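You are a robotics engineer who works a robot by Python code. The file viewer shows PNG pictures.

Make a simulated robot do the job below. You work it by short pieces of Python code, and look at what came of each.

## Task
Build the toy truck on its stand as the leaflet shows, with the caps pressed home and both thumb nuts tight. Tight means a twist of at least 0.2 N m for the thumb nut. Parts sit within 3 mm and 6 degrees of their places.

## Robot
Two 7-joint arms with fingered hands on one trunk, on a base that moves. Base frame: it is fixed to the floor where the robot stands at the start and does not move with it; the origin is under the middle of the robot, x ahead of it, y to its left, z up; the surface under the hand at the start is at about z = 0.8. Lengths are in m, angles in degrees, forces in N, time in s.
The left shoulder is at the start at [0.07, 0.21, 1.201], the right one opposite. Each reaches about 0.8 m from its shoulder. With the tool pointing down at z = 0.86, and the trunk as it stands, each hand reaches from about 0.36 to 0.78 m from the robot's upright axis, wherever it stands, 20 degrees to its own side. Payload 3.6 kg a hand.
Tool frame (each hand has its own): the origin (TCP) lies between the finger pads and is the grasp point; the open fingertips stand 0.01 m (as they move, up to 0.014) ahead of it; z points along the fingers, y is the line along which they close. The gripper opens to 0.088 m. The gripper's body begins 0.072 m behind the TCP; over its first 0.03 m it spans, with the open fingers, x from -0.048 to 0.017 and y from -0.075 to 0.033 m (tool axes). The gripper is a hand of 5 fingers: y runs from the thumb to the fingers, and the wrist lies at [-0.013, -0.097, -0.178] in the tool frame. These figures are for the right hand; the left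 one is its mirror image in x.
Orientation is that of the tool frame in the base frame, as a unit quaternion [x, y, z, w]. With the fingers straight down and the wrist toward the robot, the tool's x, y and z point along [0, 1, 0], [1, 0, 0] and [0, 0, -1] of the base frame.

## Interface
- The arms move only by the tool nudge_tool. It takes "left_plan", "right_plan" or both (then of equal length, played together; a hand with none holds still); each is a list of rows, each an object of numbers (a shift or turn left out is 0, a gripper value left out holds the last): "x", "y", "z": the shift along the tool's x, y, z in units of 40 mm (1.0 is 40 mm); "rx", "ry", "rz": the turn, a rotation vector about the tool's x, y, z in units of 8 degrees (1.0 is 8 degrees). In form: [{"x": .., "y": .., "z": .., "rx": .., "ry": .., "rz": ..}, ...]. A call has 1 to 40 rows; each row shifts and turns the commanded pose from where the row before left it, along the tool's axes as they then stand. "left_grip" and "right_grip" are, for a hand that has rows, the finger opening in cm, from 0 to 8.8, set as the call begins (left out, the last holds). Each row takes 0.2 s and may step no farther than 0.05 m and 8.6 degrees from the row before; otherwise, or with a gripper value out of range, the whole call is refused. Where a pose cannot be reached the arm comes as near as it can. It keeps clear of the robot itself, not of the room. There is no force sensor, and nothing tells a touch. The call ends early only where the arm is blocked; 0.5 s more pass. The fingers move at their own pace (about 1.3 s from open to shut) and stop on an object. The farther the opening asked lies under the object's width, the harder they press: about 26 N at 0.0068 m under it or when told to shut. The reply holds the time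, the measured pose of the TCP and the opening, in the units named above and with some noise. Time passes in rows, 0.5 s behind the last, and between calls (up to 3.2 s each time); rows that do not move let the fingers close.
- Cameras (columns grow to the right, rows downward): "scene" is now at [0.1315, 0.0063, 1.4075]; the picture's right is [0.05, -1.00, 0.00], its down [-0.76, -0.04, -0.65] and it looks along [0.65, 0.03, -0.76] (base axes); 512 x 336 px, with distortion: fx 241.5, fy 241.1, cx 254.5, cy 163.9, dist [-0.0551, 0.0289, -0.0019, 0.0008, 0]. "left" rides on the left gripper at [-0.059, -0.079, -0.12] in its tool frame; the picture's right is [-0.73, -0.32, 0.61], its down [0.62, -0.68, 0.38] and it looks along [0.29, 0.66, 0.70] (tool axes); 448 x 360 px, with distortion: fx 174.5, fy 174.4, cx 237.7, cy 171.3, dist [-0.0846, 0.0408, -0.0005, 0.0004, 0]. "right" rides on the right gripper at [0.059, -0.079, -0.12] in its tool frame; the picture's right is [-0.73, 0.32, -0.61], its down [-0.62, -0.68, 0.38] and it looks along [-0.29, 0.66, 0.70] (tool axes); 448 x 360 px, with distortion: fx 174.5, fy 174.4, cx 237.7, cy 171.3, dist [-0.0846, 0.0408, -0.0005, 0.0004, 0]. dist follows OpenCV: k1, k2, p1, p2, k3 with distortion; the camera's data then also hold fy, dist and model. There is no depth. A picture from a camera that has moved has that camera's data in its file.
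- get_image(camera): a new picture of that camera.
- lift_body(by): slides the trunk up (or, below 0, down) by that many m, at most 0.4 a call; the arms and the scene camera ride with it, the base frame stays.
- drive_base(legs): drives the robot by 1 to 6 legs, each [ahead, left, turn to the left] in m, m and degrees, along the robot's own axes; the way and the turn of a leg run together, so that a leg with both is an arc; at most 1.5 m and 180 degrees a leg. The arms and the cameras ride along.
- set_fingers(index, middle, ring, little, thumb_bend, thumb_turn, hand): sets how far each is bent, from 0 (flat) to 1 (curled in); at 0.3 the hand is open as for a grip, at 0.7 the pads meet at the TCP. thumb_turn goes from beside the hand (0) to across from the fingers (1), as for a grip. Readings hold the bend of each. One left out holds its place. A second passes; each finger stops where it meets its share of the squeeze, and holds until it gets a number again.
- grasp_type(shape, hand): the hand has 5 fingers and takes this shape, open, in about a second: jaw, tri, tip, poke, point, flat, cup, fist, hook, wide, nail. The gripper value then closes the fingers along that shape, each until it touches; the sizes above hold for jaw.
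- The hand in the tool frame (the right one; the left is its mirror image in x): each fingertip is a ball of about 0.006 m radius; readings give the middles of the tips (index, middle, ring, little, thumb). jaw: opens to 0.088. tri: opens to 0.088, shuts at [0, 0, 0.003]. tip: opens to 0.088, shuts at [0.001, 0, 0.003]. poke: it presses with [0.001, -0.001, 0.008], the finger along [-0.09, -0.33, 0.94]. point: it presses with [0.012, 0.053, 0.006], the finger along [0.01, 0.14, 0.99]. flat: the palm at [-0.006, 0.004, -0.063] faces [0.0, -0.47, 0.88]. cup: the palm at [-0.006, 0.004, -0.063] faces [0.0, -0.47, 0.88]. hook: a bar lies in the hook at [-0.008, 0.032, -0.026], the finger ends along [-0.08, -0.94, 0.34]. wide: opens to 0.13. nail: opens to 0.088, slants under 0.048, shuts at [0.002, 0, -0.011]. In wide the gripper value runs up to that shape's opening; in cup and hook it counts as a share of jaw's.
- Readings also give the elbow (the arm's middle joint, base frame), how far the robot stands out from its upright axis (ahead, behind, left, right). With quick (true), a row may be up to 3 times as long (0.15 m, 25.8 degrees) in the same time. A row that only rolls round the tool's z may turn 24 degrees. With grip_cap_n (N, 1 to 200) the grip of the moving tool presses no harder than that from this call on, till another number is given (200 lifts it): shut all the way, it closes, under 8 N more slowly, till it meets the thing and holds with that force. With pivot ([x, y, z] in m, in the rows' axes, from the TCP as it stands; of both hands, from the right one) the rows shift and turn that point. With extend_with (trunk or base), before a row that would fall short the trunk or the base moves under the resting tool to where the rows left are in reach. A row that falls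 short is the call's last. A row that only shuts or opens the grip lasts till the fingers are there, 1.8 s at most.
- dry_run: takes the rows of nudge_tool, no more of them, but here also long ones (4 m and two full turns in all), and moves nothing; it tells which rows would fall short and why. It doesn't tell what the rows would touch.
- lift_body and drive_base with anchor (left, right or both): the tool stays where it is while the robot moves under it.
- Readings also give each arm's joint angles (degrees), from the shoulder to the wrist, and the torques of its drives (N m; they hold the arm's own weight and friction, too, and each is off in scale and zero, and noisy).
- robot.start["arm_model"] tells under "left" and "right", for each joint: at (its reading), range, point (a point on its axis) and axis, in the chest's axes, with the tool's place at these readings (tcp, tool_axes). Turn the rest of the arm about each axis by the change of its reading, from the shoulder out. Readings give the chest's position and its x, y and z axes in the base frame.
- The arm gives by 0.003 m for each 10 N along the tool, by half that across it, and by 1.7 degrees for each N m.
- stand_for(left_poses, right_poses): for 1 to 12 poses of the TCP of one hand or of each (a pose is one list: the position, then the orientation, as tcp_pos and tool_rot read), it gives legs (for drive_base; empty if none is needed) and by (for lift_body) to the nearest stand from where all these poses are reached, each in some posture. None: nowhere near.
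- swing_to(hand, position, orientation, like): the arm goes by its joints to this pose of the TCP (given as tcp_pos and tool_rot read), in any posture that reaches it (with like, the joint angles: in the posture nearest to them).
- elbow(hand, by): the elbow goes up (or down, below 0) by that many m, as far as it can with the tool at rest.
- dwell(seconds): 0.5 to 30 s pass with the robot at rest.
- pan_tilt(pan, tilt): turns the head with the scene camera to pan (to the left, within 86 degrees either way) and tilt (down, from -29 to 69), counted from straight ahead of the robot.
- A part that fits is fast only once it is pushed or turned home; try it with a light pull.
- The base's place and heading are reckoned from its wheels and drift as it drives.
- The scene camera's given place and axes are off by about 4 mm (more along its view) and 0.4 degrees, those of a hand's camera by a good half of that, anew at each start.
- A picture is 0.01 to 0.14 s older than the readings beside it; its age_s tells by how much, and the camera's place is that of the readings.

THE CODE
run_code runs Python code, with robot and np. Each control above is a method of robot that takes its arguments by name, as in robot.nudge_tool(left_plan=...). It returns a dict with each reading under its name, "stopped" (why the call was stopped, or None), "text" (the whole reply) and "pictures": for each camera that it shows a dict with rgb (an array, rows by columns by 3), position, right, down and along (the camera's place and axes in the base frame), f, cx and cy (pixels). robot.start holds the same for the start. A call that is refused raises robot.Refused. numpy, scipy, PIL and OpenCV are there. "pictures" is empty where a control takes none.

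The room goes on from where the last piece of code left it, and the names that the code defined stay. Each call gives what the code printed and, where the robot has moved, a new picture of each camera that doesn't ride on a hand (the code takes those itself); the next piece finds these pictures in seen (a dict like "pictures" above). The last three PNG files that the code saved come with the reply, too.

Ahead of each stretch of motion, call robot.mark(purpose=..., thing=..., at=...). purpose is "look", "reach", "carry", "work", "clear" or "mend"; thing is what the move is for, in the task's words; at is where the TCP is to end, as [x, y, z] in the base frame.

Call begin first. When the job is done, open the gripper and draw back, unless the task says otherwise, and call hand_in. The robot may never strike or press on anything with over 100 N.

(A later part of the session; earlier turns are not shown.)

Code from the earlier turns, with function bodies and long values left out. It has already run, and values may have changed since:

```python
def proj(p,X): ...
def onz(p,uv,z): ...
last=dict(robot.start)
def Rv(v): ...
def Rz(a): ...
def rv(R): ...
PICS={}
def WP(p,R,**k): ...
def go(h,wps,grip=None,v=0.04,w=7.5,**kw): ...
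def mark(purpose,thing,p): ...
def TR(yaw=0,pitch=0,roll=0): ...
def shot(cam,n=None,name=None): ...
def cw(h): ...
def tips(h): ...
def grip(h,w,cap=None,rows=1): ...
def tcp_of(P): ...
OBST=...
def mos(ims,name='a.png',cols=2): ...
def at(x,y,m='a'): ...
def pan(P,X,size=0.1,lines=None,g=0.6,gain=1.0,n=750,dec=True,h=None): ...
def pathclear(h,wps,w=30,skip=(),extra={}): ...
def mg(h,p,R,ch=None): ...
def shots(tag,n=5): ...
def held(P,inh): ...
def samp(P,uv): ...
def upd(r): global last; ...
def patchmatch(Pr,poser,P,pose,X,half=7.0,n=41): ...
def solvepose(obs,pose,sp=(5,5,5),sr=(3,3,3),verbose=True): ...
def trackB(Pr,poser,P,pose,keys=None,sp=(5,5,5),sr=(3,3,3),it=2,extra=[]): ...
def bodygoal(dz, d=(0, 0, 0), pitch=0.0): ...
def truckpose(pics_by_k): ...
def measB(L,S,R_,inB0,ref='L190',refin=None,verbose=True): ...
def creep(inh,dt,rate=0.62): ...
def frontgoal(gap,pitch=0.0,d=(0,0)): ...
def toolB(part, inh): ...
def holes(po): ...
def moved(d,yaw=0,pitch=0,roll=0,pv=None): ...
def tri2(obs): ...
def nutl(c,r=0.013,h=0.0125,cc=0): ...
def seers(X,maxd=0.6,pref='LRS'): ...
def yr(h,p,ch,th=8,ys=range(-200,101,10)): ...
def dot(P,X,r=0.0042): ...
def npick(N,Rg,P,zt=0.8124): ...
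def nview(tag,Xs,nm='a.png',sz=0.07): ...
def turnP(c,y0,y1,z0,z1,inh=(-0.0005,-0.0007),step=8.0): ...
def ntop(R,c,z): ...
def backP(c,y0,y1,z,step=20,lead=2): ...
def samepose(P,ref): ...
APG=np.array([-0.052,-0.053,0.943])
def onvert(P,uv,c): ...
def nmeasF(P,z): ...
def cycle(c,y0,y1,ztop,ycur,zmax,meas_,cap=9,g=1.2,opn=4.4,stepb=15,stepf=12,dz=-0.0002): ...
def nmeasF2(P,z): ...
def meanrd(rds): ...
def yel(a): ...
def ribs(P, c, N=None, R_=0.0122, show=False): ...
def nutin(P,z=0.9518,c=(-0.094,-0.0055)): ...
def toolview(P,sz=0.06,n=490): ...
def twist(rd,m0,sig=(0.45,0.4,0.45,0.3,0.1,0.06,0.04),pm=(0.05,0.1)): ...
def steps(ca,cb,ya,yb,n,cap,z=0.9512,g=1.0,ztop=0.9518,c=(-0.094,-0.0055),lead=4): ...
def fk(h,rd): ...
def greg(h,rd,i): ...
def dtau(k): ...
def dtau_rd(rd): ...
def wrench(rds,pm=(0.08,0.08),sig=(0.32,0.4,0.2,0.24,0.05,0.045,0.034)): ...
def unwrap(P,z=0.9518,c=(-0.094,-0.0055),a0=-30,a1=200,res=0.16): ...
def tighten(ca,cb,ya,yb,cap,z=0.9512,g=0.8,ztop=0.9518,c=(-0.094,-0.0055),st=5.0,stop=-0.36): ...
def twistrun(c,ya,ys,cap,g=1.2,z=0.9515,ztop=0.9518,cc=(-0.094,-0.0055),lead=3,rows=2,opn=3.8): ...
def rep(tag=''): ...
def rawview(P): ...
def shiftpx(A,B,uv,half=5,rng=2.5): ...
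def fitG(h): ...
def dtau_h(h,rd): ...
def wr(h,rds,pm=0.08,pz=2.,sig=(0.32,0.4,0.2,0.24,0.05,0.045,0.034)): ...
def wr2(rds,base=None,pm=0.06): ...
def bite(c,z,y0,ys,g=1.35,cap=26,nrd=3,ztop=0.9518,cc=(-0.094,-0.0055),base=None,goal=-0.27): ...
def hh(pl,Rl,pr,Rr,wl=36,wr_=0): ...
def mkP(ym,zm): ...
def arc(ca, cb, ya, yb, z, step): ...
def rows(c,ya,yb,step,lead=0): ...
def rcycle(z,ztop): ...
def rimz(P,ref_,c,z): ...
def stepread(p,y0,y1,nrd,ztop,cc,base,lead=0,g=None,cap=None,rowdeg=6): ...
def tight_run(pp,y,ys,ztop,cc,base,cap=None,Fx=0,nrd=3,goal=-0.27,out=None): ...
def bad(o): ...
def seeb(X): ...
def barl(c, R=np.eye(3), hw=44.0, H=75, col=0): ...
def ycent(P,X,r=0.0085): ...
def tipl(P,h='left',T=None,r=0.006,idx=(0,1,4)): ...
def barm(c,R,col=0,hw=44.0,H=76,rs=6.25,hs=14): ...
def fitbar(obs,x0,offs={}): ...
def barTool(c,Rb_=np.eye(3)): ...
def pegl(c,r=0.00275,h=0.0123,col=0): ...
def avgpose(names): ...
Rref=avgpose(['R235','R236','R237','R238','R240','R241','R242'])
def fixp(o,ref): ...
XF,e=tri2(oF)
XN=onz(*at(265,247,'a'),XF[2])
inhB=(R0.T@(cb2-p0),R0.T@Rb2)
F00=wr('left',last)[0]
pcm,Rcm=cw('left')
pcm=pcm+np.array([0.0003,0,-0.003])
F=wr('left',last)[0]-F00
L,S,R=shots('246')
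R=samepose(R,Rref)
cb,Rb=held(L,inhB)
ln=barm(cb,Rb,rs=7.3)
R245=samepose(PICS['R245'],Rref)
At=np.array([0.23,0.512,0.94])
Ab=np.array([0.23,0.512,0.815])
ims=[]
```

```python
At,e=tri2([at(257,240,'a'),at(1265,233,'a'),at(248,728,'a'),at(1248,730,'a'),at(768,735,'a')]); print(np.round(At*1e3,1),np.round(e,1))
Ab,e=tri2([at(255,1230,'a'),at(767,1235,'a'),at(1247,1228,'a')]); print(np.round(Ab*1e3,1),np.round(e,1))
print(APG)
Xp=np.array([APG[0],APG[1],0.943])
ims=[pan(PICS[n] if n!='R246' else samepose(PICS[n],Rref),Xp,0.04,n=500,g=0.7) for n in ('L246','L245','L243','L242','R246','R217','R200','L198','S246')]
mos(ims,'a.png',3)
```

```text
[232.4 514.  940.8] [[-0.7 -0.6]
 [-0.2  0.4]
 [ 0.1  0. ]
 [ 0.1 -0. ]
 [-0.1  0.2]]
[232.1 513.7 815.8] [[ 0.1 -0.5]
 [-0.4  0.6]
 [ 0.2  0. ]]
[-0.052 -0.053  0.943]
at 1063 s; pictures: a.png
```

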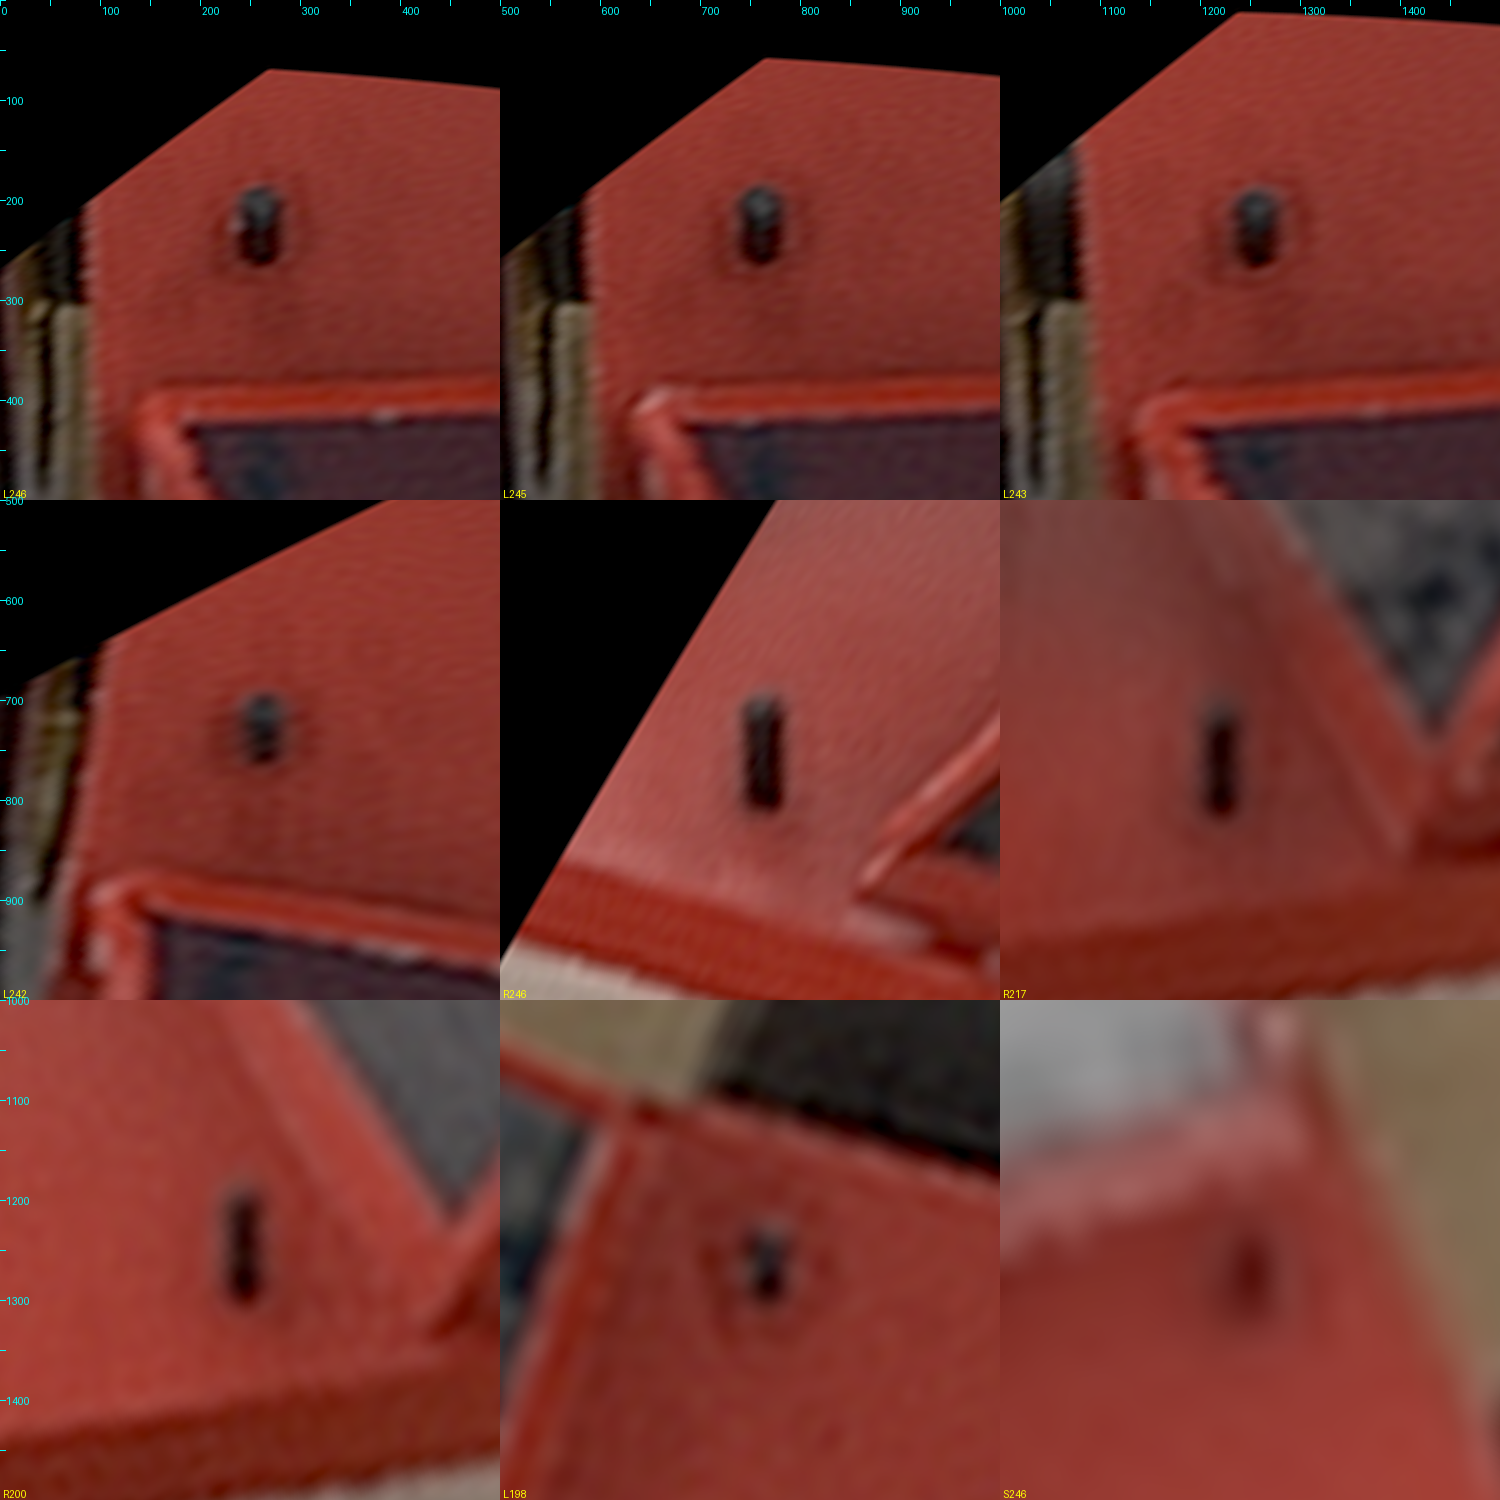

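```python
PG,e=tri2([at(260,225,'a'),at(761,225,'a'),at(1257,228,'a'),at(263,729,'a'),at(764,753,'a'),at(1251,1272,'a')]); print(np.round(PG*1e3,1),np.round(e,1))
PGt,e=tri2([at(260,203,'a'),at(761,203,'a'),at(1257,208,'a'),at(263,712,'a'),at(763,705,'a')]); print(np.round(PGt*1e3,1),np.round(e,1))
PGb,e=tri2([at(260,248,'a'),at(761,248,'a'),at(1257,250,'a'),at(263,747,'a'),at(765,802,'a')]); print(np.round(PGb*1e3,1),np.round(e,1))
print([k for k in OBST.keys()] if isinstance(OBST,dict) else OBST)
print(OBST['rb1'],OBST['rbT'],OBST['antenna'])
for yw in (-20,-10,0,10):
    print(yw,mg('left',np.array([0.232,0.514,0.944]),TR(yw)),mg('left',np.array([0.232,0.514,1.0]),TR(yw)),mg('left',np.array([-0.054,-0.053,1.075]),TR(yw)),mg('left',np.array([-0.054,-0.053,1.11]),TR(yw)))
```

```text
[-53.6 -52.1 942.6] [[-1.3 -1.4]
 [-1.1 -1.4]
 [-0.8 -0.6]
 [-0.8 -0.6]
 [-5.  -0.8]
 [-0.2 -0. ]]
[-53.7 -52.  947.2] [[-1.7 -1.7]
 [-1.5 -1.7]
 [-1.  -0.6]
 [-1.  -0.6]
 [-5.5 -1.1]]
[-53.2 -52.  937.9] [[-1.2 -1.2]
 [-1.  -1.2]
 [-0.9 -0.5]
 [-0.9 -0.6]
 [-4.2 -0.7]]
['table', 'stand', 'foot', 'chassis', 'axF', 'axR', 'studF', 'studR', 'bumpF', 'bumpR', 'bulkR', 'bulkF', 'antenna', 'deck', 'wFR', 'wRR', 'wFL', 'wRL', 'rb1', 'rb2', 'rbT', 'mat', 'hood', 'cab', 'wind', 'bed', 'bedL', 'bedR', 'tail', 'capRL', 'capFL', 'nutF', 'nutR', 'apeg']
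[227, 236, 346, 354, 800, 884] [225, 240, 346, 443, 876, 898] (222, 240, 500, 522, 800, 946)
-20 30 33 25 26
-10 37 37 23 24
0 42 36 20 21
10 41 35 17 17
at 1063 s; pictures: none, as the robot has not moved
```

```python
pcm,Rcm=cw('left')
up=pcm+np.array([0.002,0.012,0.045])
mark('clear','roll bar',up)
r=go('left',[WP(pcm+[0,0,0.0015],Rcm,v=0.001),WP(pcm+[0,0,0.003],Rcm,v=0.0015),WP(pcm+[0.001,0,0.02],Rcm,v=0.01),WP(up,Rcm,v=0.02)],grip=3.0)
tips('left')
L,S,R=shots('247'); R=samepose(R,Rref)
cS=np.array([0.0675,-0.0062,0.9117]); ln=barm(cS,Rz(-0.45),rs=7.3)
ims=[pan(L,np.array([0.067,0.0,0.95]),0.16,g=0.5,lines=ln),pan(R,np.array([0.067,0.0,0.965]),0.14,lines=ln),pan(S,np.array([0.067,0.0,0.97]),0.16,lines=ln),pan(R,np.array([0.067,0.0,0.965]),0.14)]
mos(ims,'a.png',2)
```

```text
left tcp [0.0747 0.005  1.0394] err mm [ 0.2 -3.3 -1.4] deg [-0.2 -0.1 -0.6] w 0.0291 q [111.4, 22.6, -113.1, 98.7, 79.0, -68.8, 90.8]
tri 0.0291 bend [0.57, 0.57, 0.95, 0.97, 0.57, 1.0] tips [[-7.1, 20.4, 2.6], [6.7, 20.2, 2.8], [20.9, -5.6, -46.9], [30.1, -7.2, -51.8], [-0.6, -22.5, 2.9]]
at 1066 s; pictures: scene, a.png
```

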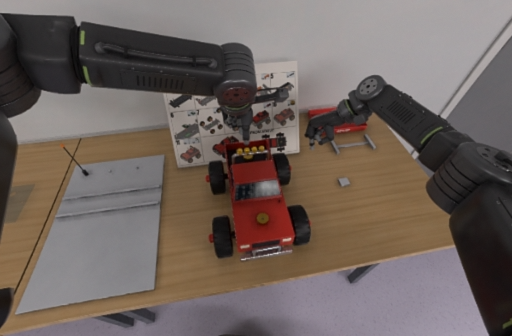

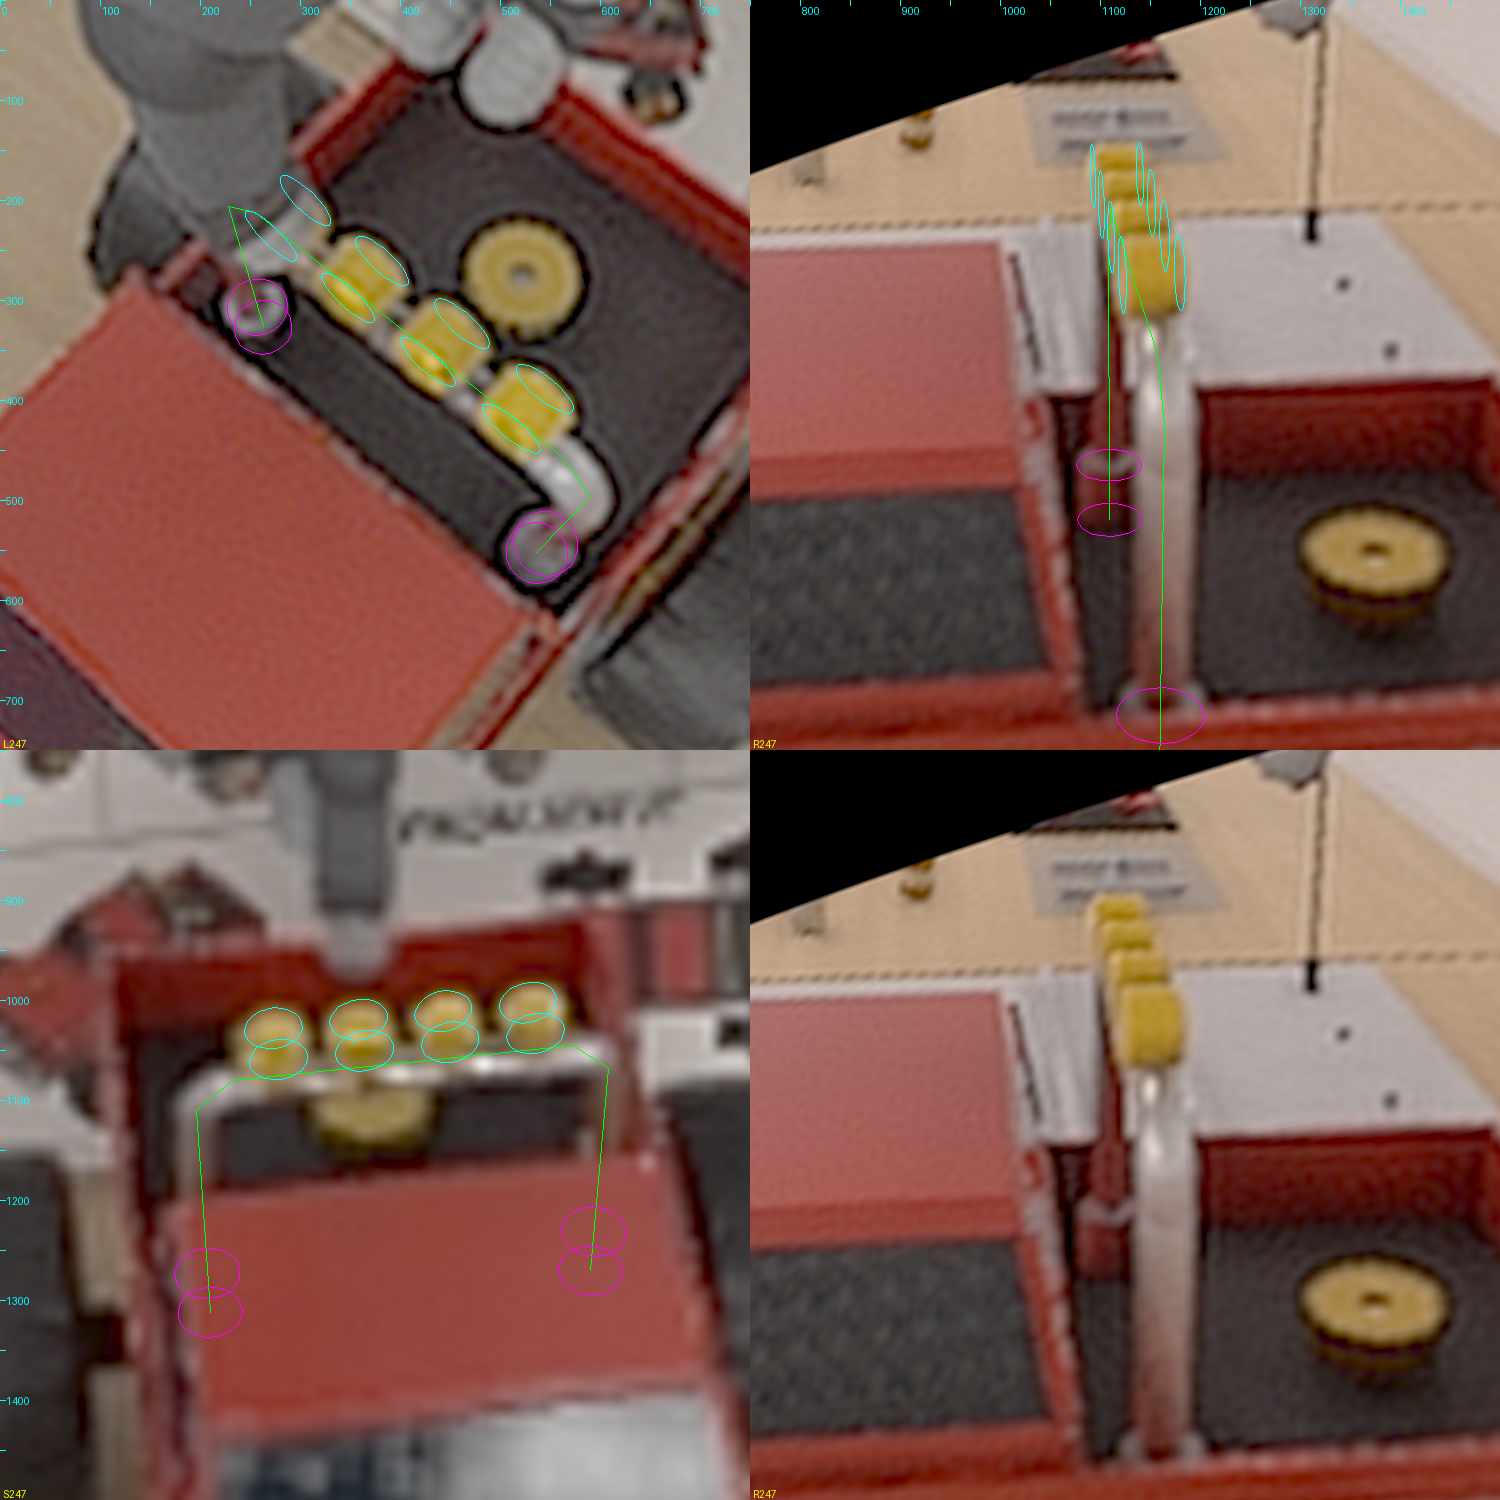

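```python
OBST['rb1']=[60,75,-58,-42,911,990]; OBST['rb2']=[60,75,30,46,911,990]; OBST['rbT']=[61,74,-54,42,983,1005]
RgA=TR(-5)
pA=At+np.array([0,0,0.003])
mark('reach','antenna',pA)
offA=np.array([-0.0035,0.0035,0.0015])
pcm,Rcm=cw('left')
Rm=Rv(rv(RgA@Rcm.T)*0.5)@Rcm
wps=[WP(np.array([0.085,0.2,1.045]),Rm),WP(np.array([0.16,0.41,1.025]),RgA),WP(pA+offA+[-0.006,-0.01,0.045],RgA,v=0.035),WP(pA+offA+[0,0,0.018],RgA,v=0.015)]
go('left',wps,dry=True)
print(pathclear('left',wps,30))
upd(robot.grasp_type(shape='tip',hand='left'))
r=go('left',wps,grip=2.4,v=0.045)
tips('left')
L,S,R=shots('248'); R=samepose(R,Rref)
print(tcp_of(L)[0])
ims=[pan(L,At+[0,0,0.008],0.08,g=0.7,lines=tipl(L,idx=(0,4))),pan(S,At+[0,0,0.01],0.12),pan(L,np.array([At[0],At[1],0.88]),0.2,g=0.7),pan(R,At-[0,0,0.02],0.14)]
mos(ims,'a.png',2)
```

```text
18 rows: every row is in reach
[(30, 'rbT', 9), (32, 'rbT', 9), (50, 'rbT', 0), (83, 'rbT', 0), (119, 'rbT', 0), (152, 'wRL', 0), (172, 'wRL', 0), (197, 'wRL', 0), (203, 'antenna', 16), (170, 'antenna', 1), (136, 'antenna', 1), (104, 'antenna', 1), (75, 'antenna', 1), (51, 'antenna', 1), (38, 'antenna', 1), (30, 'antenna', 0), (19, 'antenna', 0), (11, 'antenna', 0)]
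left tcp [0.2342 0.5144 0.9624] err mm [ 5.3 -3.1 -0.9] deg [-0.1 -0.3 -0.6] w 0.0232 q [97.3, 68.4, -117.0, 59.5, 106.3, -36.9, -5.3]
tip 0.0232 bend [0.59, 0.93, 0.95, 0.96, 0.6, 1.0] tips [[-1.2, 17.1, 3.5], [7.2, -2.5, -39.1], [21.0, -6.6, -46.7], [30.1, -7.2, -51.8], [-0.2, -19.3, 3.1]]
[0.2338 0.5142 0.963 ]
at 1072 s; pictures: scene, a.png
```

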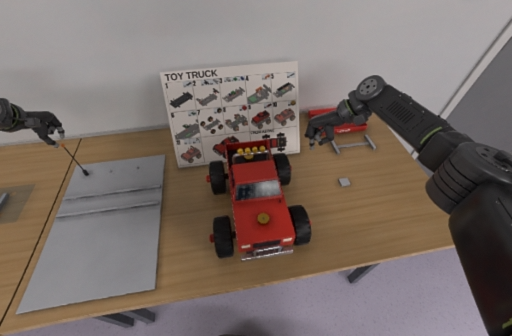

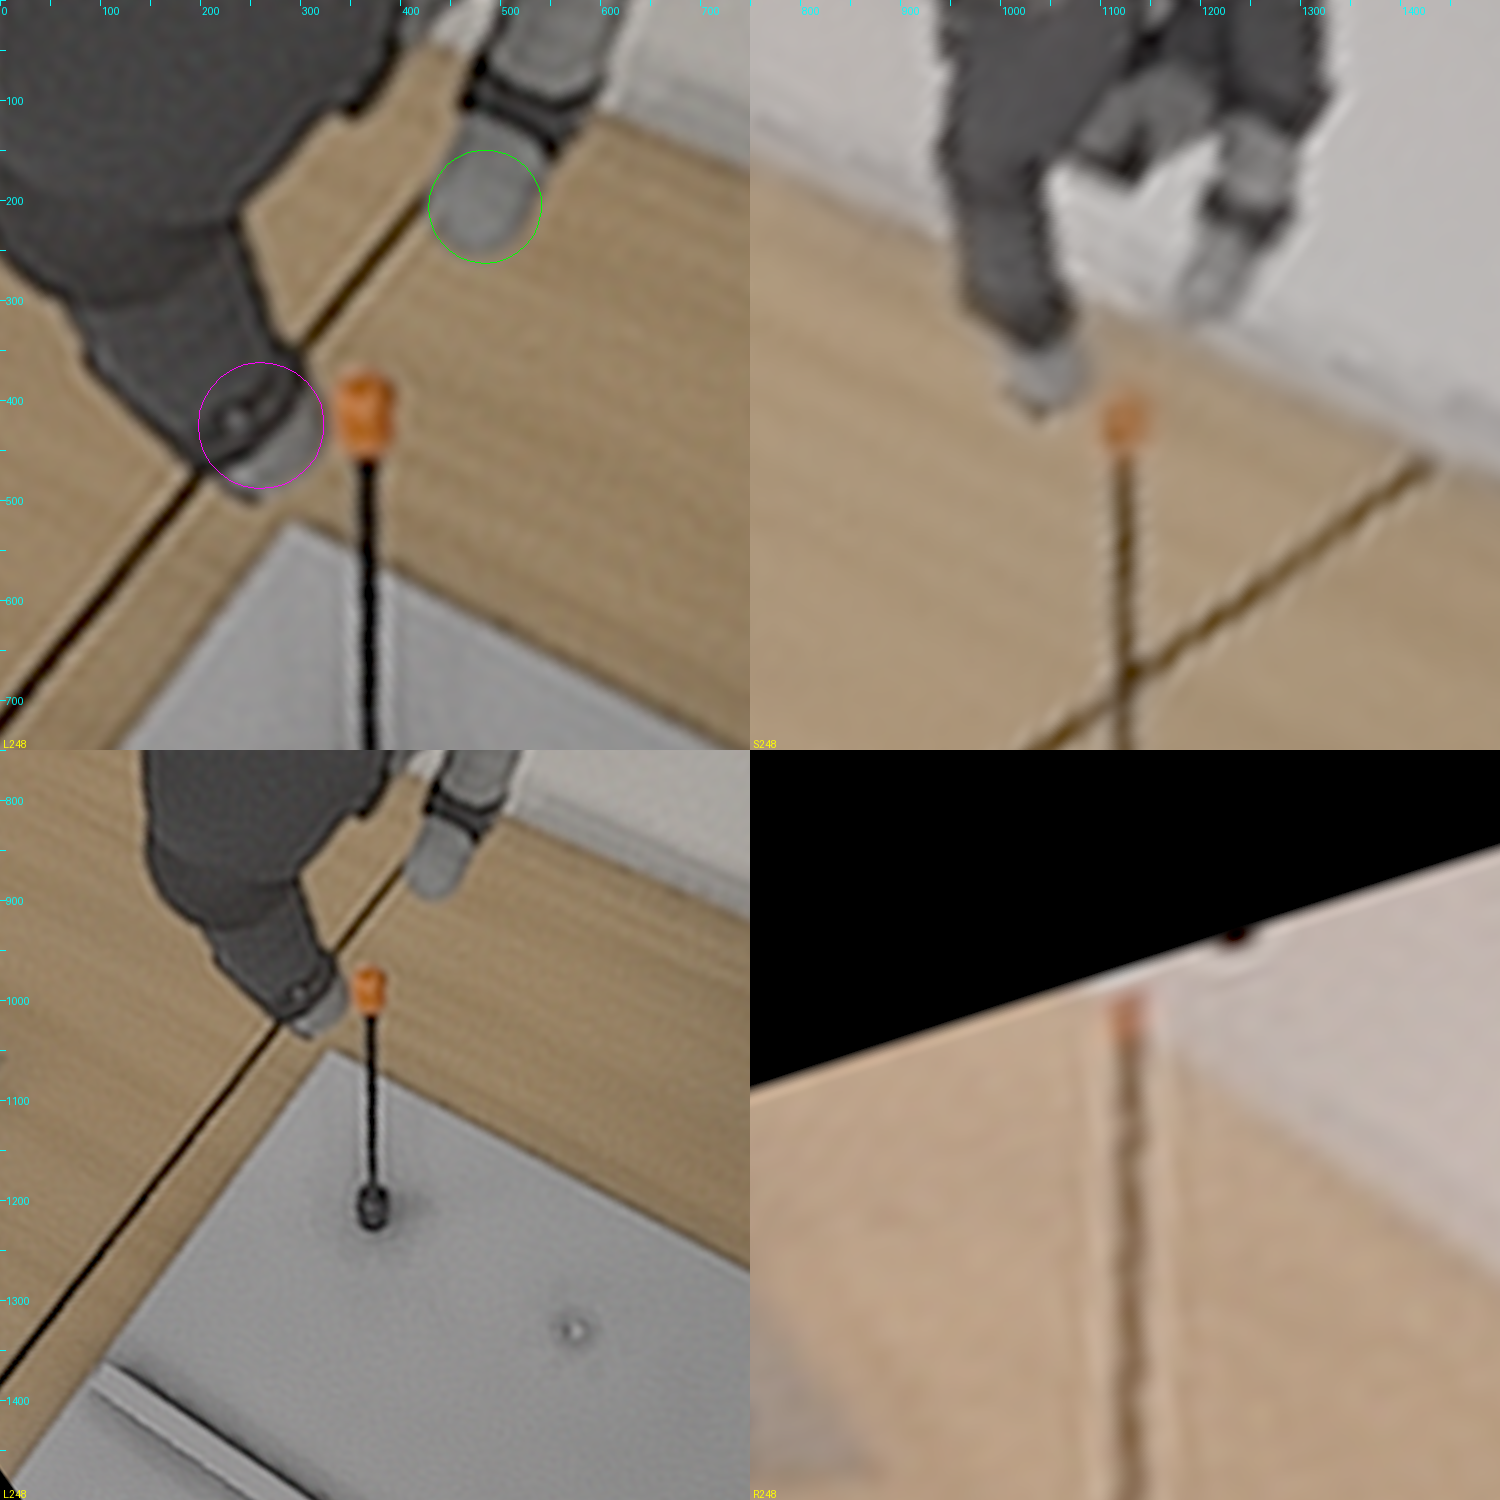

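```python
def ocent(P,X,r=0.008):
    # centroid of the orange tip
    uv0=proj(P,X).ravel(); rad=r/np.linalg.norm(X-P['position'])*P['f']*1.1
    g=np.arange(-rad,rad+.01,0.25); GX,GY=np.meshgrid(g,g)
    a=samp(P,uv0+np.c_[GX.ravel(),GY.ravel()]); s=(a[:,0]-a[:,1])/(a.sum(1)+30)
    w=np.clip(s-(np.median(s)+0.45*(s.max()-np.median(s))),0,None); w=(w>0)*1.0
    return uv0+np.array([(w*GX.ravel()).sum(),(w*GY.ravel()).sum()])/w.sum()
o=[(PICS[n],ocent(PICS[n],At)) for n in ('L236','L241','L248')]
print(np.round(at(366,414,'a')[1],1),np.round(o[2][1],1))
o2=o+[at(1124,425,'a'),at(1127,1018,'a')]
A2,e=tri2(o2); print(np.round(A2*1e3,1),np.round(e,1))
p0,R0=tcp_of(L)
for z in (0.940,0.941,0.942):
    Xo=onz(L,at(366,414,'a')[1],z); print(z,np.round(Xo*1e3,1),np.round(R0.T@(Xo-p0)*1e3,1))
print(np.round(onz(*at(373,1207,'a'),0.8158)*1e3,1))
```

```text
[254.4 210.3] [254.6 210.5]
[232.8 514.8 940.3] [[-0.5 -0.5]
 [-0.4  0.5]
 [ 0.2 -0.6]
 [-0.   0.1]
 [-0.1  0.2]]
0.94 [232.8 515.4 940. ] [ 1.1 -1.2 23. ]
0.941 [232.2 515.1 941. ] [ 0.7 -1.8 22. ]
0.942 [231.6 514.7 942. ] [ 0.3 -2.3 21. ]
[232.7 514.9 815.8]
at 1072 s; pictures: none, as the robot has not moved
```

```python
At=np.array([0.2326,0.5150,0.9404])
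pcm,Rcm=cw('left')
q=pcm+np.array([-0.0011,0.0021,-0.0195])
r=go('left',[WP(pcm+[-0.0011,0.0021,-0.006],Rcm,v=0.006),WP(q,Rcm,v=0.007)],grip=1.5)
tips('left')
L,S,R=shots('249'); R=samepose(R,Rref)
p0,R0=tcp_of(L); print(np.round(p0*1e3,1))
uv=ocent(L,At); Xo=onz(L,uv,At[2]); print(np.round(Xo*1e3,1),np.round(R0.T@(Xo-p0)*1e3,1))
ims=[pan(L,At,0.06,g=0.7,lines=tipl(L,idx=(0,4))),pan(S,At,0.08),pan(L,np.array([At[0],At[1],0.88]),0.2,g=0.7),pan(R,At-[0,0,0.01],0.1)]
mos(ims,'a.png',2)
```

```text
left tcp [0.2326 0.5157 0.9439] err mm [ 4.9 -3.9  0.1] deg [-0.1 -0.1 -0.6] w 0.0136 q [93.8, 67.9, -116.1, 58.2, 108.1, -34.6, -7.0]
tip 0.0136 bend [0.64, 0.93, 0.95, 0.96, 0.64, 1.0] tips [[-1.4, 11.9, 3.4], [6.8, -3.2, -39.7], [21.0, -6.6, -46.7], [30.1, -7.2, -51.8], [-0.3, -11.9, 2.3]]
[232.9 515.5 943.8]
[232.9 514.7 940.4] [-0.8  0.1  3.4]
at 1073 s; pictures: scene, a.png
```

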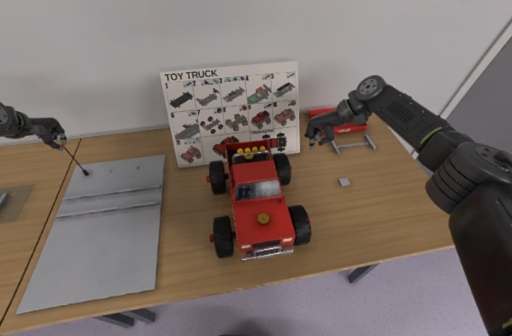

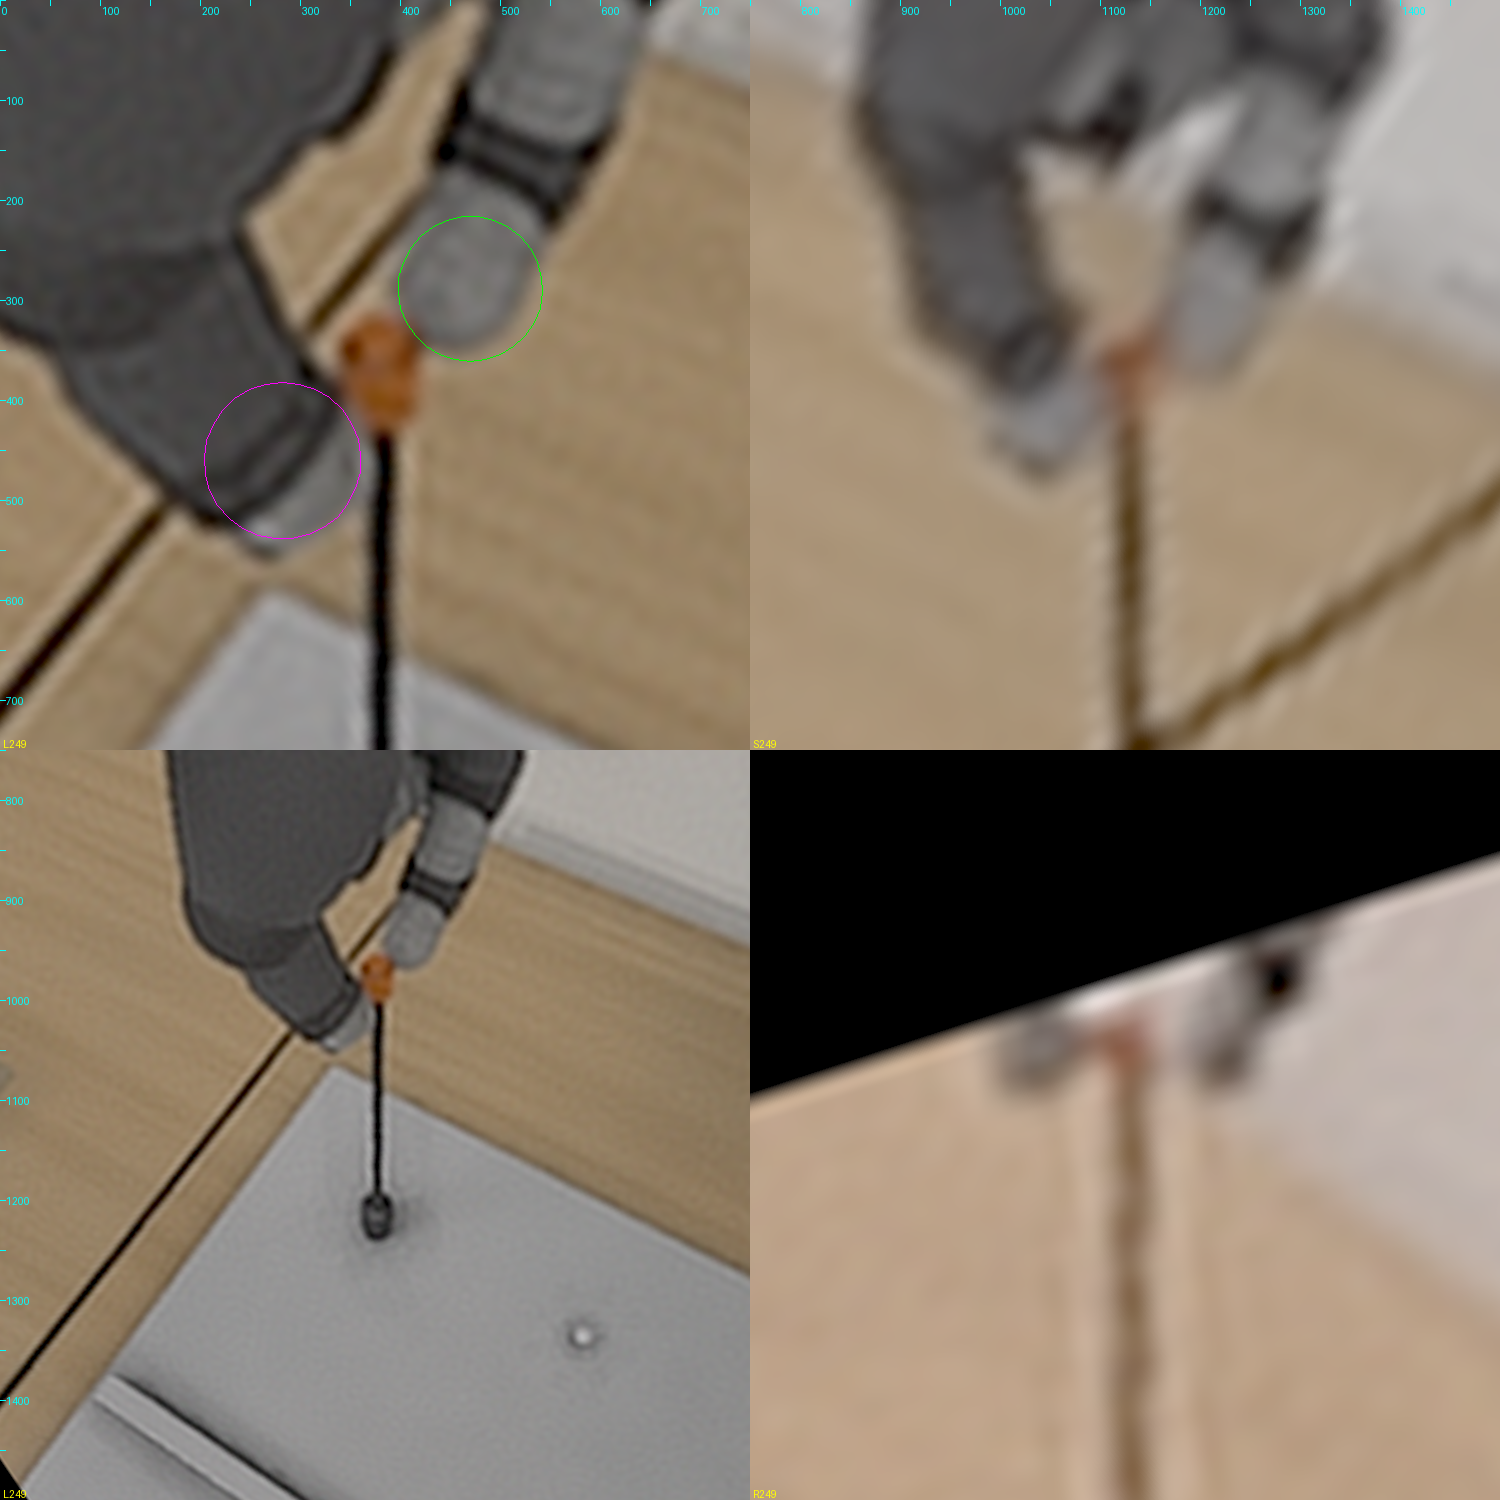

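```python
r=grip('left',0,cap=6)
L,S,R=shots('250'); R=samepose(R,Rref)
p0,R0=tcp_of(L); print(np.round(p0*1e3,1))
uv=ocent(L,At); Xo=onz(L,uv,At[2]); print(np.round(Xo*1e3,1),np.round(R0.T@(Xo-p0)*1e3,1))
ims=[pan(L,At,0.06,g=0.7,lines=tipl(L,idx=(0,4))),pan(S,At,0.08),pan(L,np.array([At[0],At[1],0.88]),0.2,g=0.7),pan(R,At-[0,0,0.05],0.18)]
mos(ims,'a.png',2)
```

```text
left tcp [0.2324 0.5157 0.944 ] err mm [ 4.7 -3.9  0.2] deg [-0.1 -0.1 -0.6] w 0.0017 q [93.8, 67.9, -116.1, 58.2, 108.1, -34.6, -7.0]
tip 0.0017 bend [0.67, 0.97, 0.98, 1.0, 0.69, 1.0] tips [[-0.6, 6.7, 3.9], [7.2, -2.9, -44.6], [20.6, -6.0, -51.0], [29.8, -6.6, -56.1], [-0.2, -7.2, 3.1]]
[232.7 515.4 943.9]
[234.  512.6 940.4] [-2.7  1.6  3.5]
at 1075 s; pictures: scene, a.png
```

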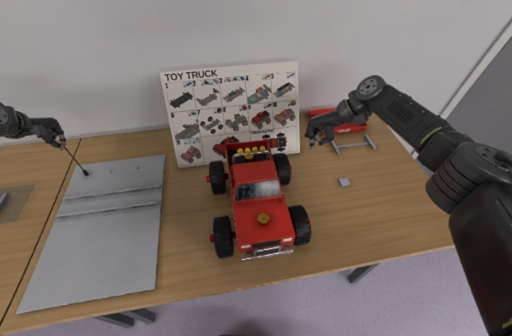

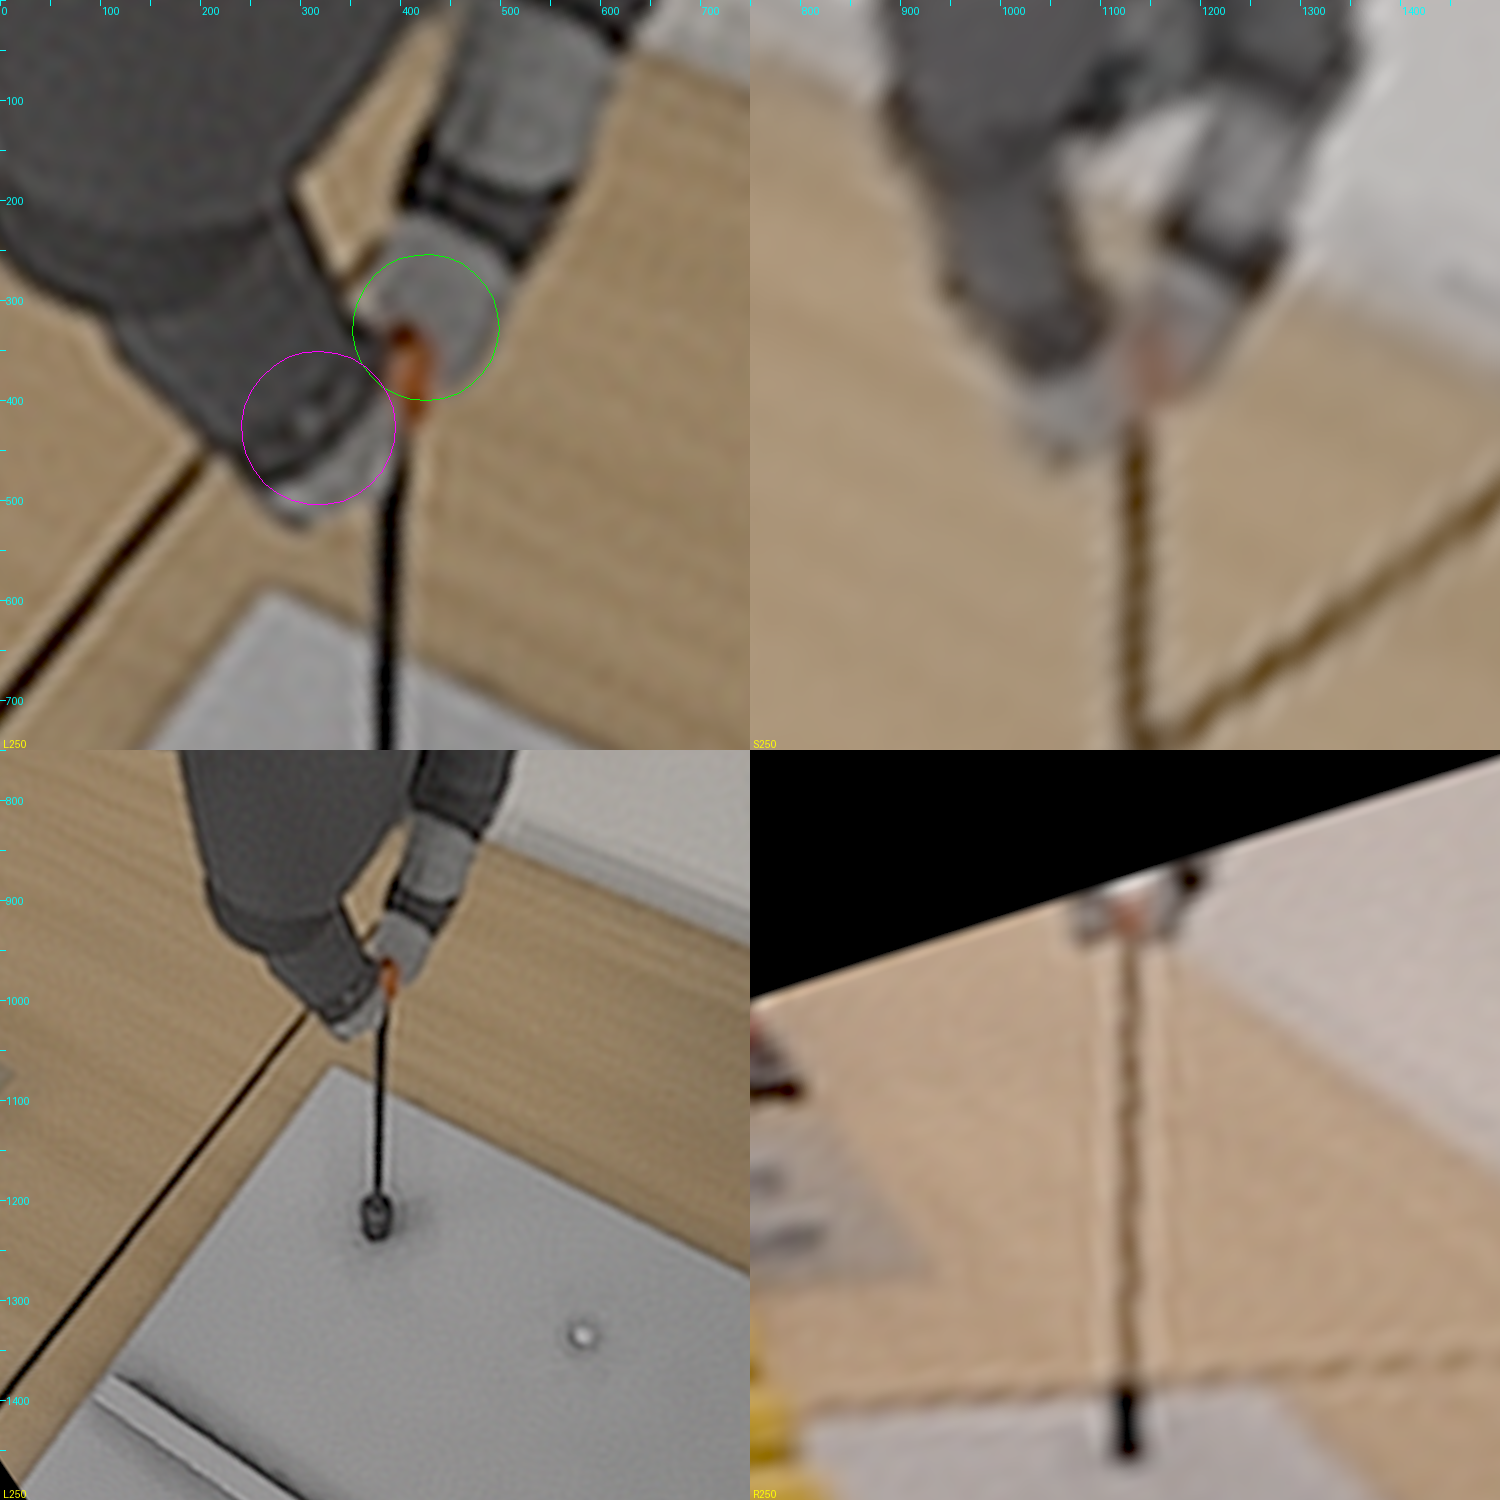

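```python
def mastline(P,Xa,Xb,ts=np.linspace(0.12,0.8,9),half=6):
    # image points on the mast's centre line, between the projections of Xa (top) and Xb (bottom)
    a=proj(P,Xa).ravel(); b=proj(P,Xb).ravel(); out=[]
    for t in ts:
        X=Xa+(Xb-Xa)*t; c=proj(P,X).ravel(); d=proj(P,X+(Xb-Xa)*0.01).ravel()-c; d/=np.linalg.norm(d); n=np.array([-d[1],d[0]])
        g=np.arange(-half,half+.01,0.1); pr=np.mean([samp(P,c+k*d+np.outer(g,n)).mean(1) for k in (-2,-1,0,1,2)],0)
        i=np.argmin(pr); lo=pr[i]; bg=min(pr[max(i-30,0)],pr[min(i+30,len(g)-1)]); w=np.clip((lo+bg)/2-pr,0,None)*(abs(g-g[i])<2.5)
        s=(w*g).sum()/max(w.sum(),1e-9); out.append((c+s*n,s,bg-lo))
    return out
Ab=np.array([0.2326,0.5149,0.8158])
L2=shot('left',5,'L251')
for P in (PICS['L249'],PICS['L250'],L2):
    m=mastline(samepose(P,PICS['L249']),At,Ab); print(P['name'],np.round([x[1] for x in m],2))
ims=[pan(samepose(PICS['L249'],PICS['L249']),At,0.04,g=0.7),pan(samepose(L2,PICS['L249']),At,0.04,g=0.7)]
mos(ims,'a.png',2)
```

```text
L249 [-0.65 -0.44 -0.47 -0.57 -0.5  -0.52 -0.47 -0.39 -0.46]
L250 [-1.84 -1.21 -1.11 -1.02 -0.89 -0.79 -0.68 -0.62 -0.57]
L251 [-1.83 -1.2  -1.11 -1.02 -0.89 -0.79 -0.67 -0.62 -0.57]
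at 1075 s; pictures: a.png
```

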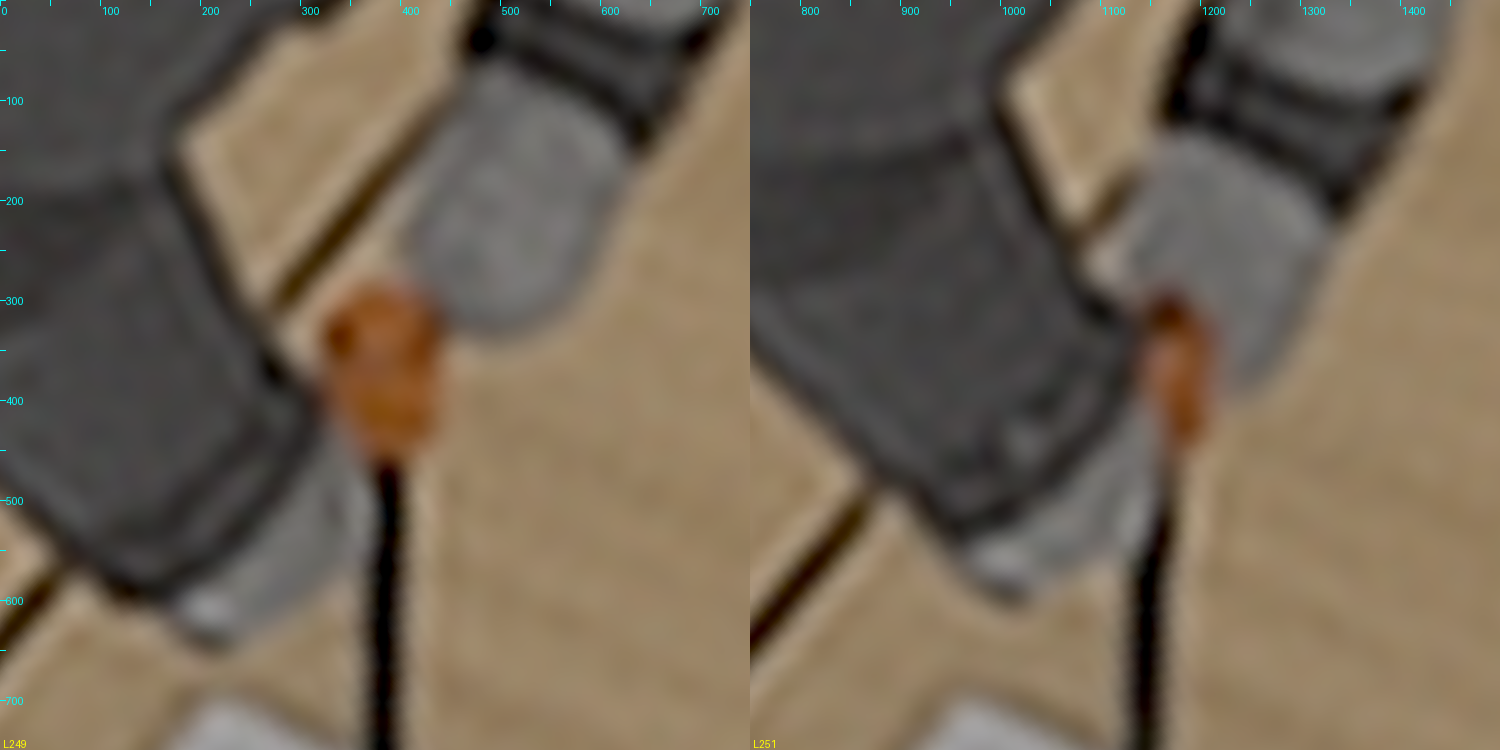

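```python
mark('carry','antenna',np.array([-0.0537,-0.052,1.077]))
pcm,Rcm=cw('left')
r=go('left',[WP(pcm+[0,0,0.006],Rcm,v=0.003)])
tips('left')
L,S,R=shots('252'); R=samepose(R,Rref)
ims=[pan(L,At+[0,0,0.005],0.05,g=0.7),pan(L,Ab,0.05,g=0.7),pan(PICS['L250'],Ab,0.05,g=0.7),pan(S,Ab,0.06),pan(PICS['S250'],Ab,0.06),pan(R,Ab,0.08)]
ims=[i.resize((500,500)) for i in ims]
mos(ims,'a.png',3)
```

```text
left tcp [0.2322 0.5153 0.9495] err mm [ 4.5 -4.3 -0.3] deg [-0.1 -0.1 -0.6] w 0.0029 q [94.5, 68.1, -116.0, 58.5, 107.5, -35.3, -6.7]
tip 0.0029 bend [0.67, 0.98, 0.99, 1.0, 0.69, 1.0] tips [[-0.8, 8.5, 4.1], [6.4, -2.2, -45.8], [20.3, -4.8, -52.2], [29.7, -6.4, -57.7], [-0.1, -8.2, 2.6]]
at 1076 s; pictures: scene, a.png
```

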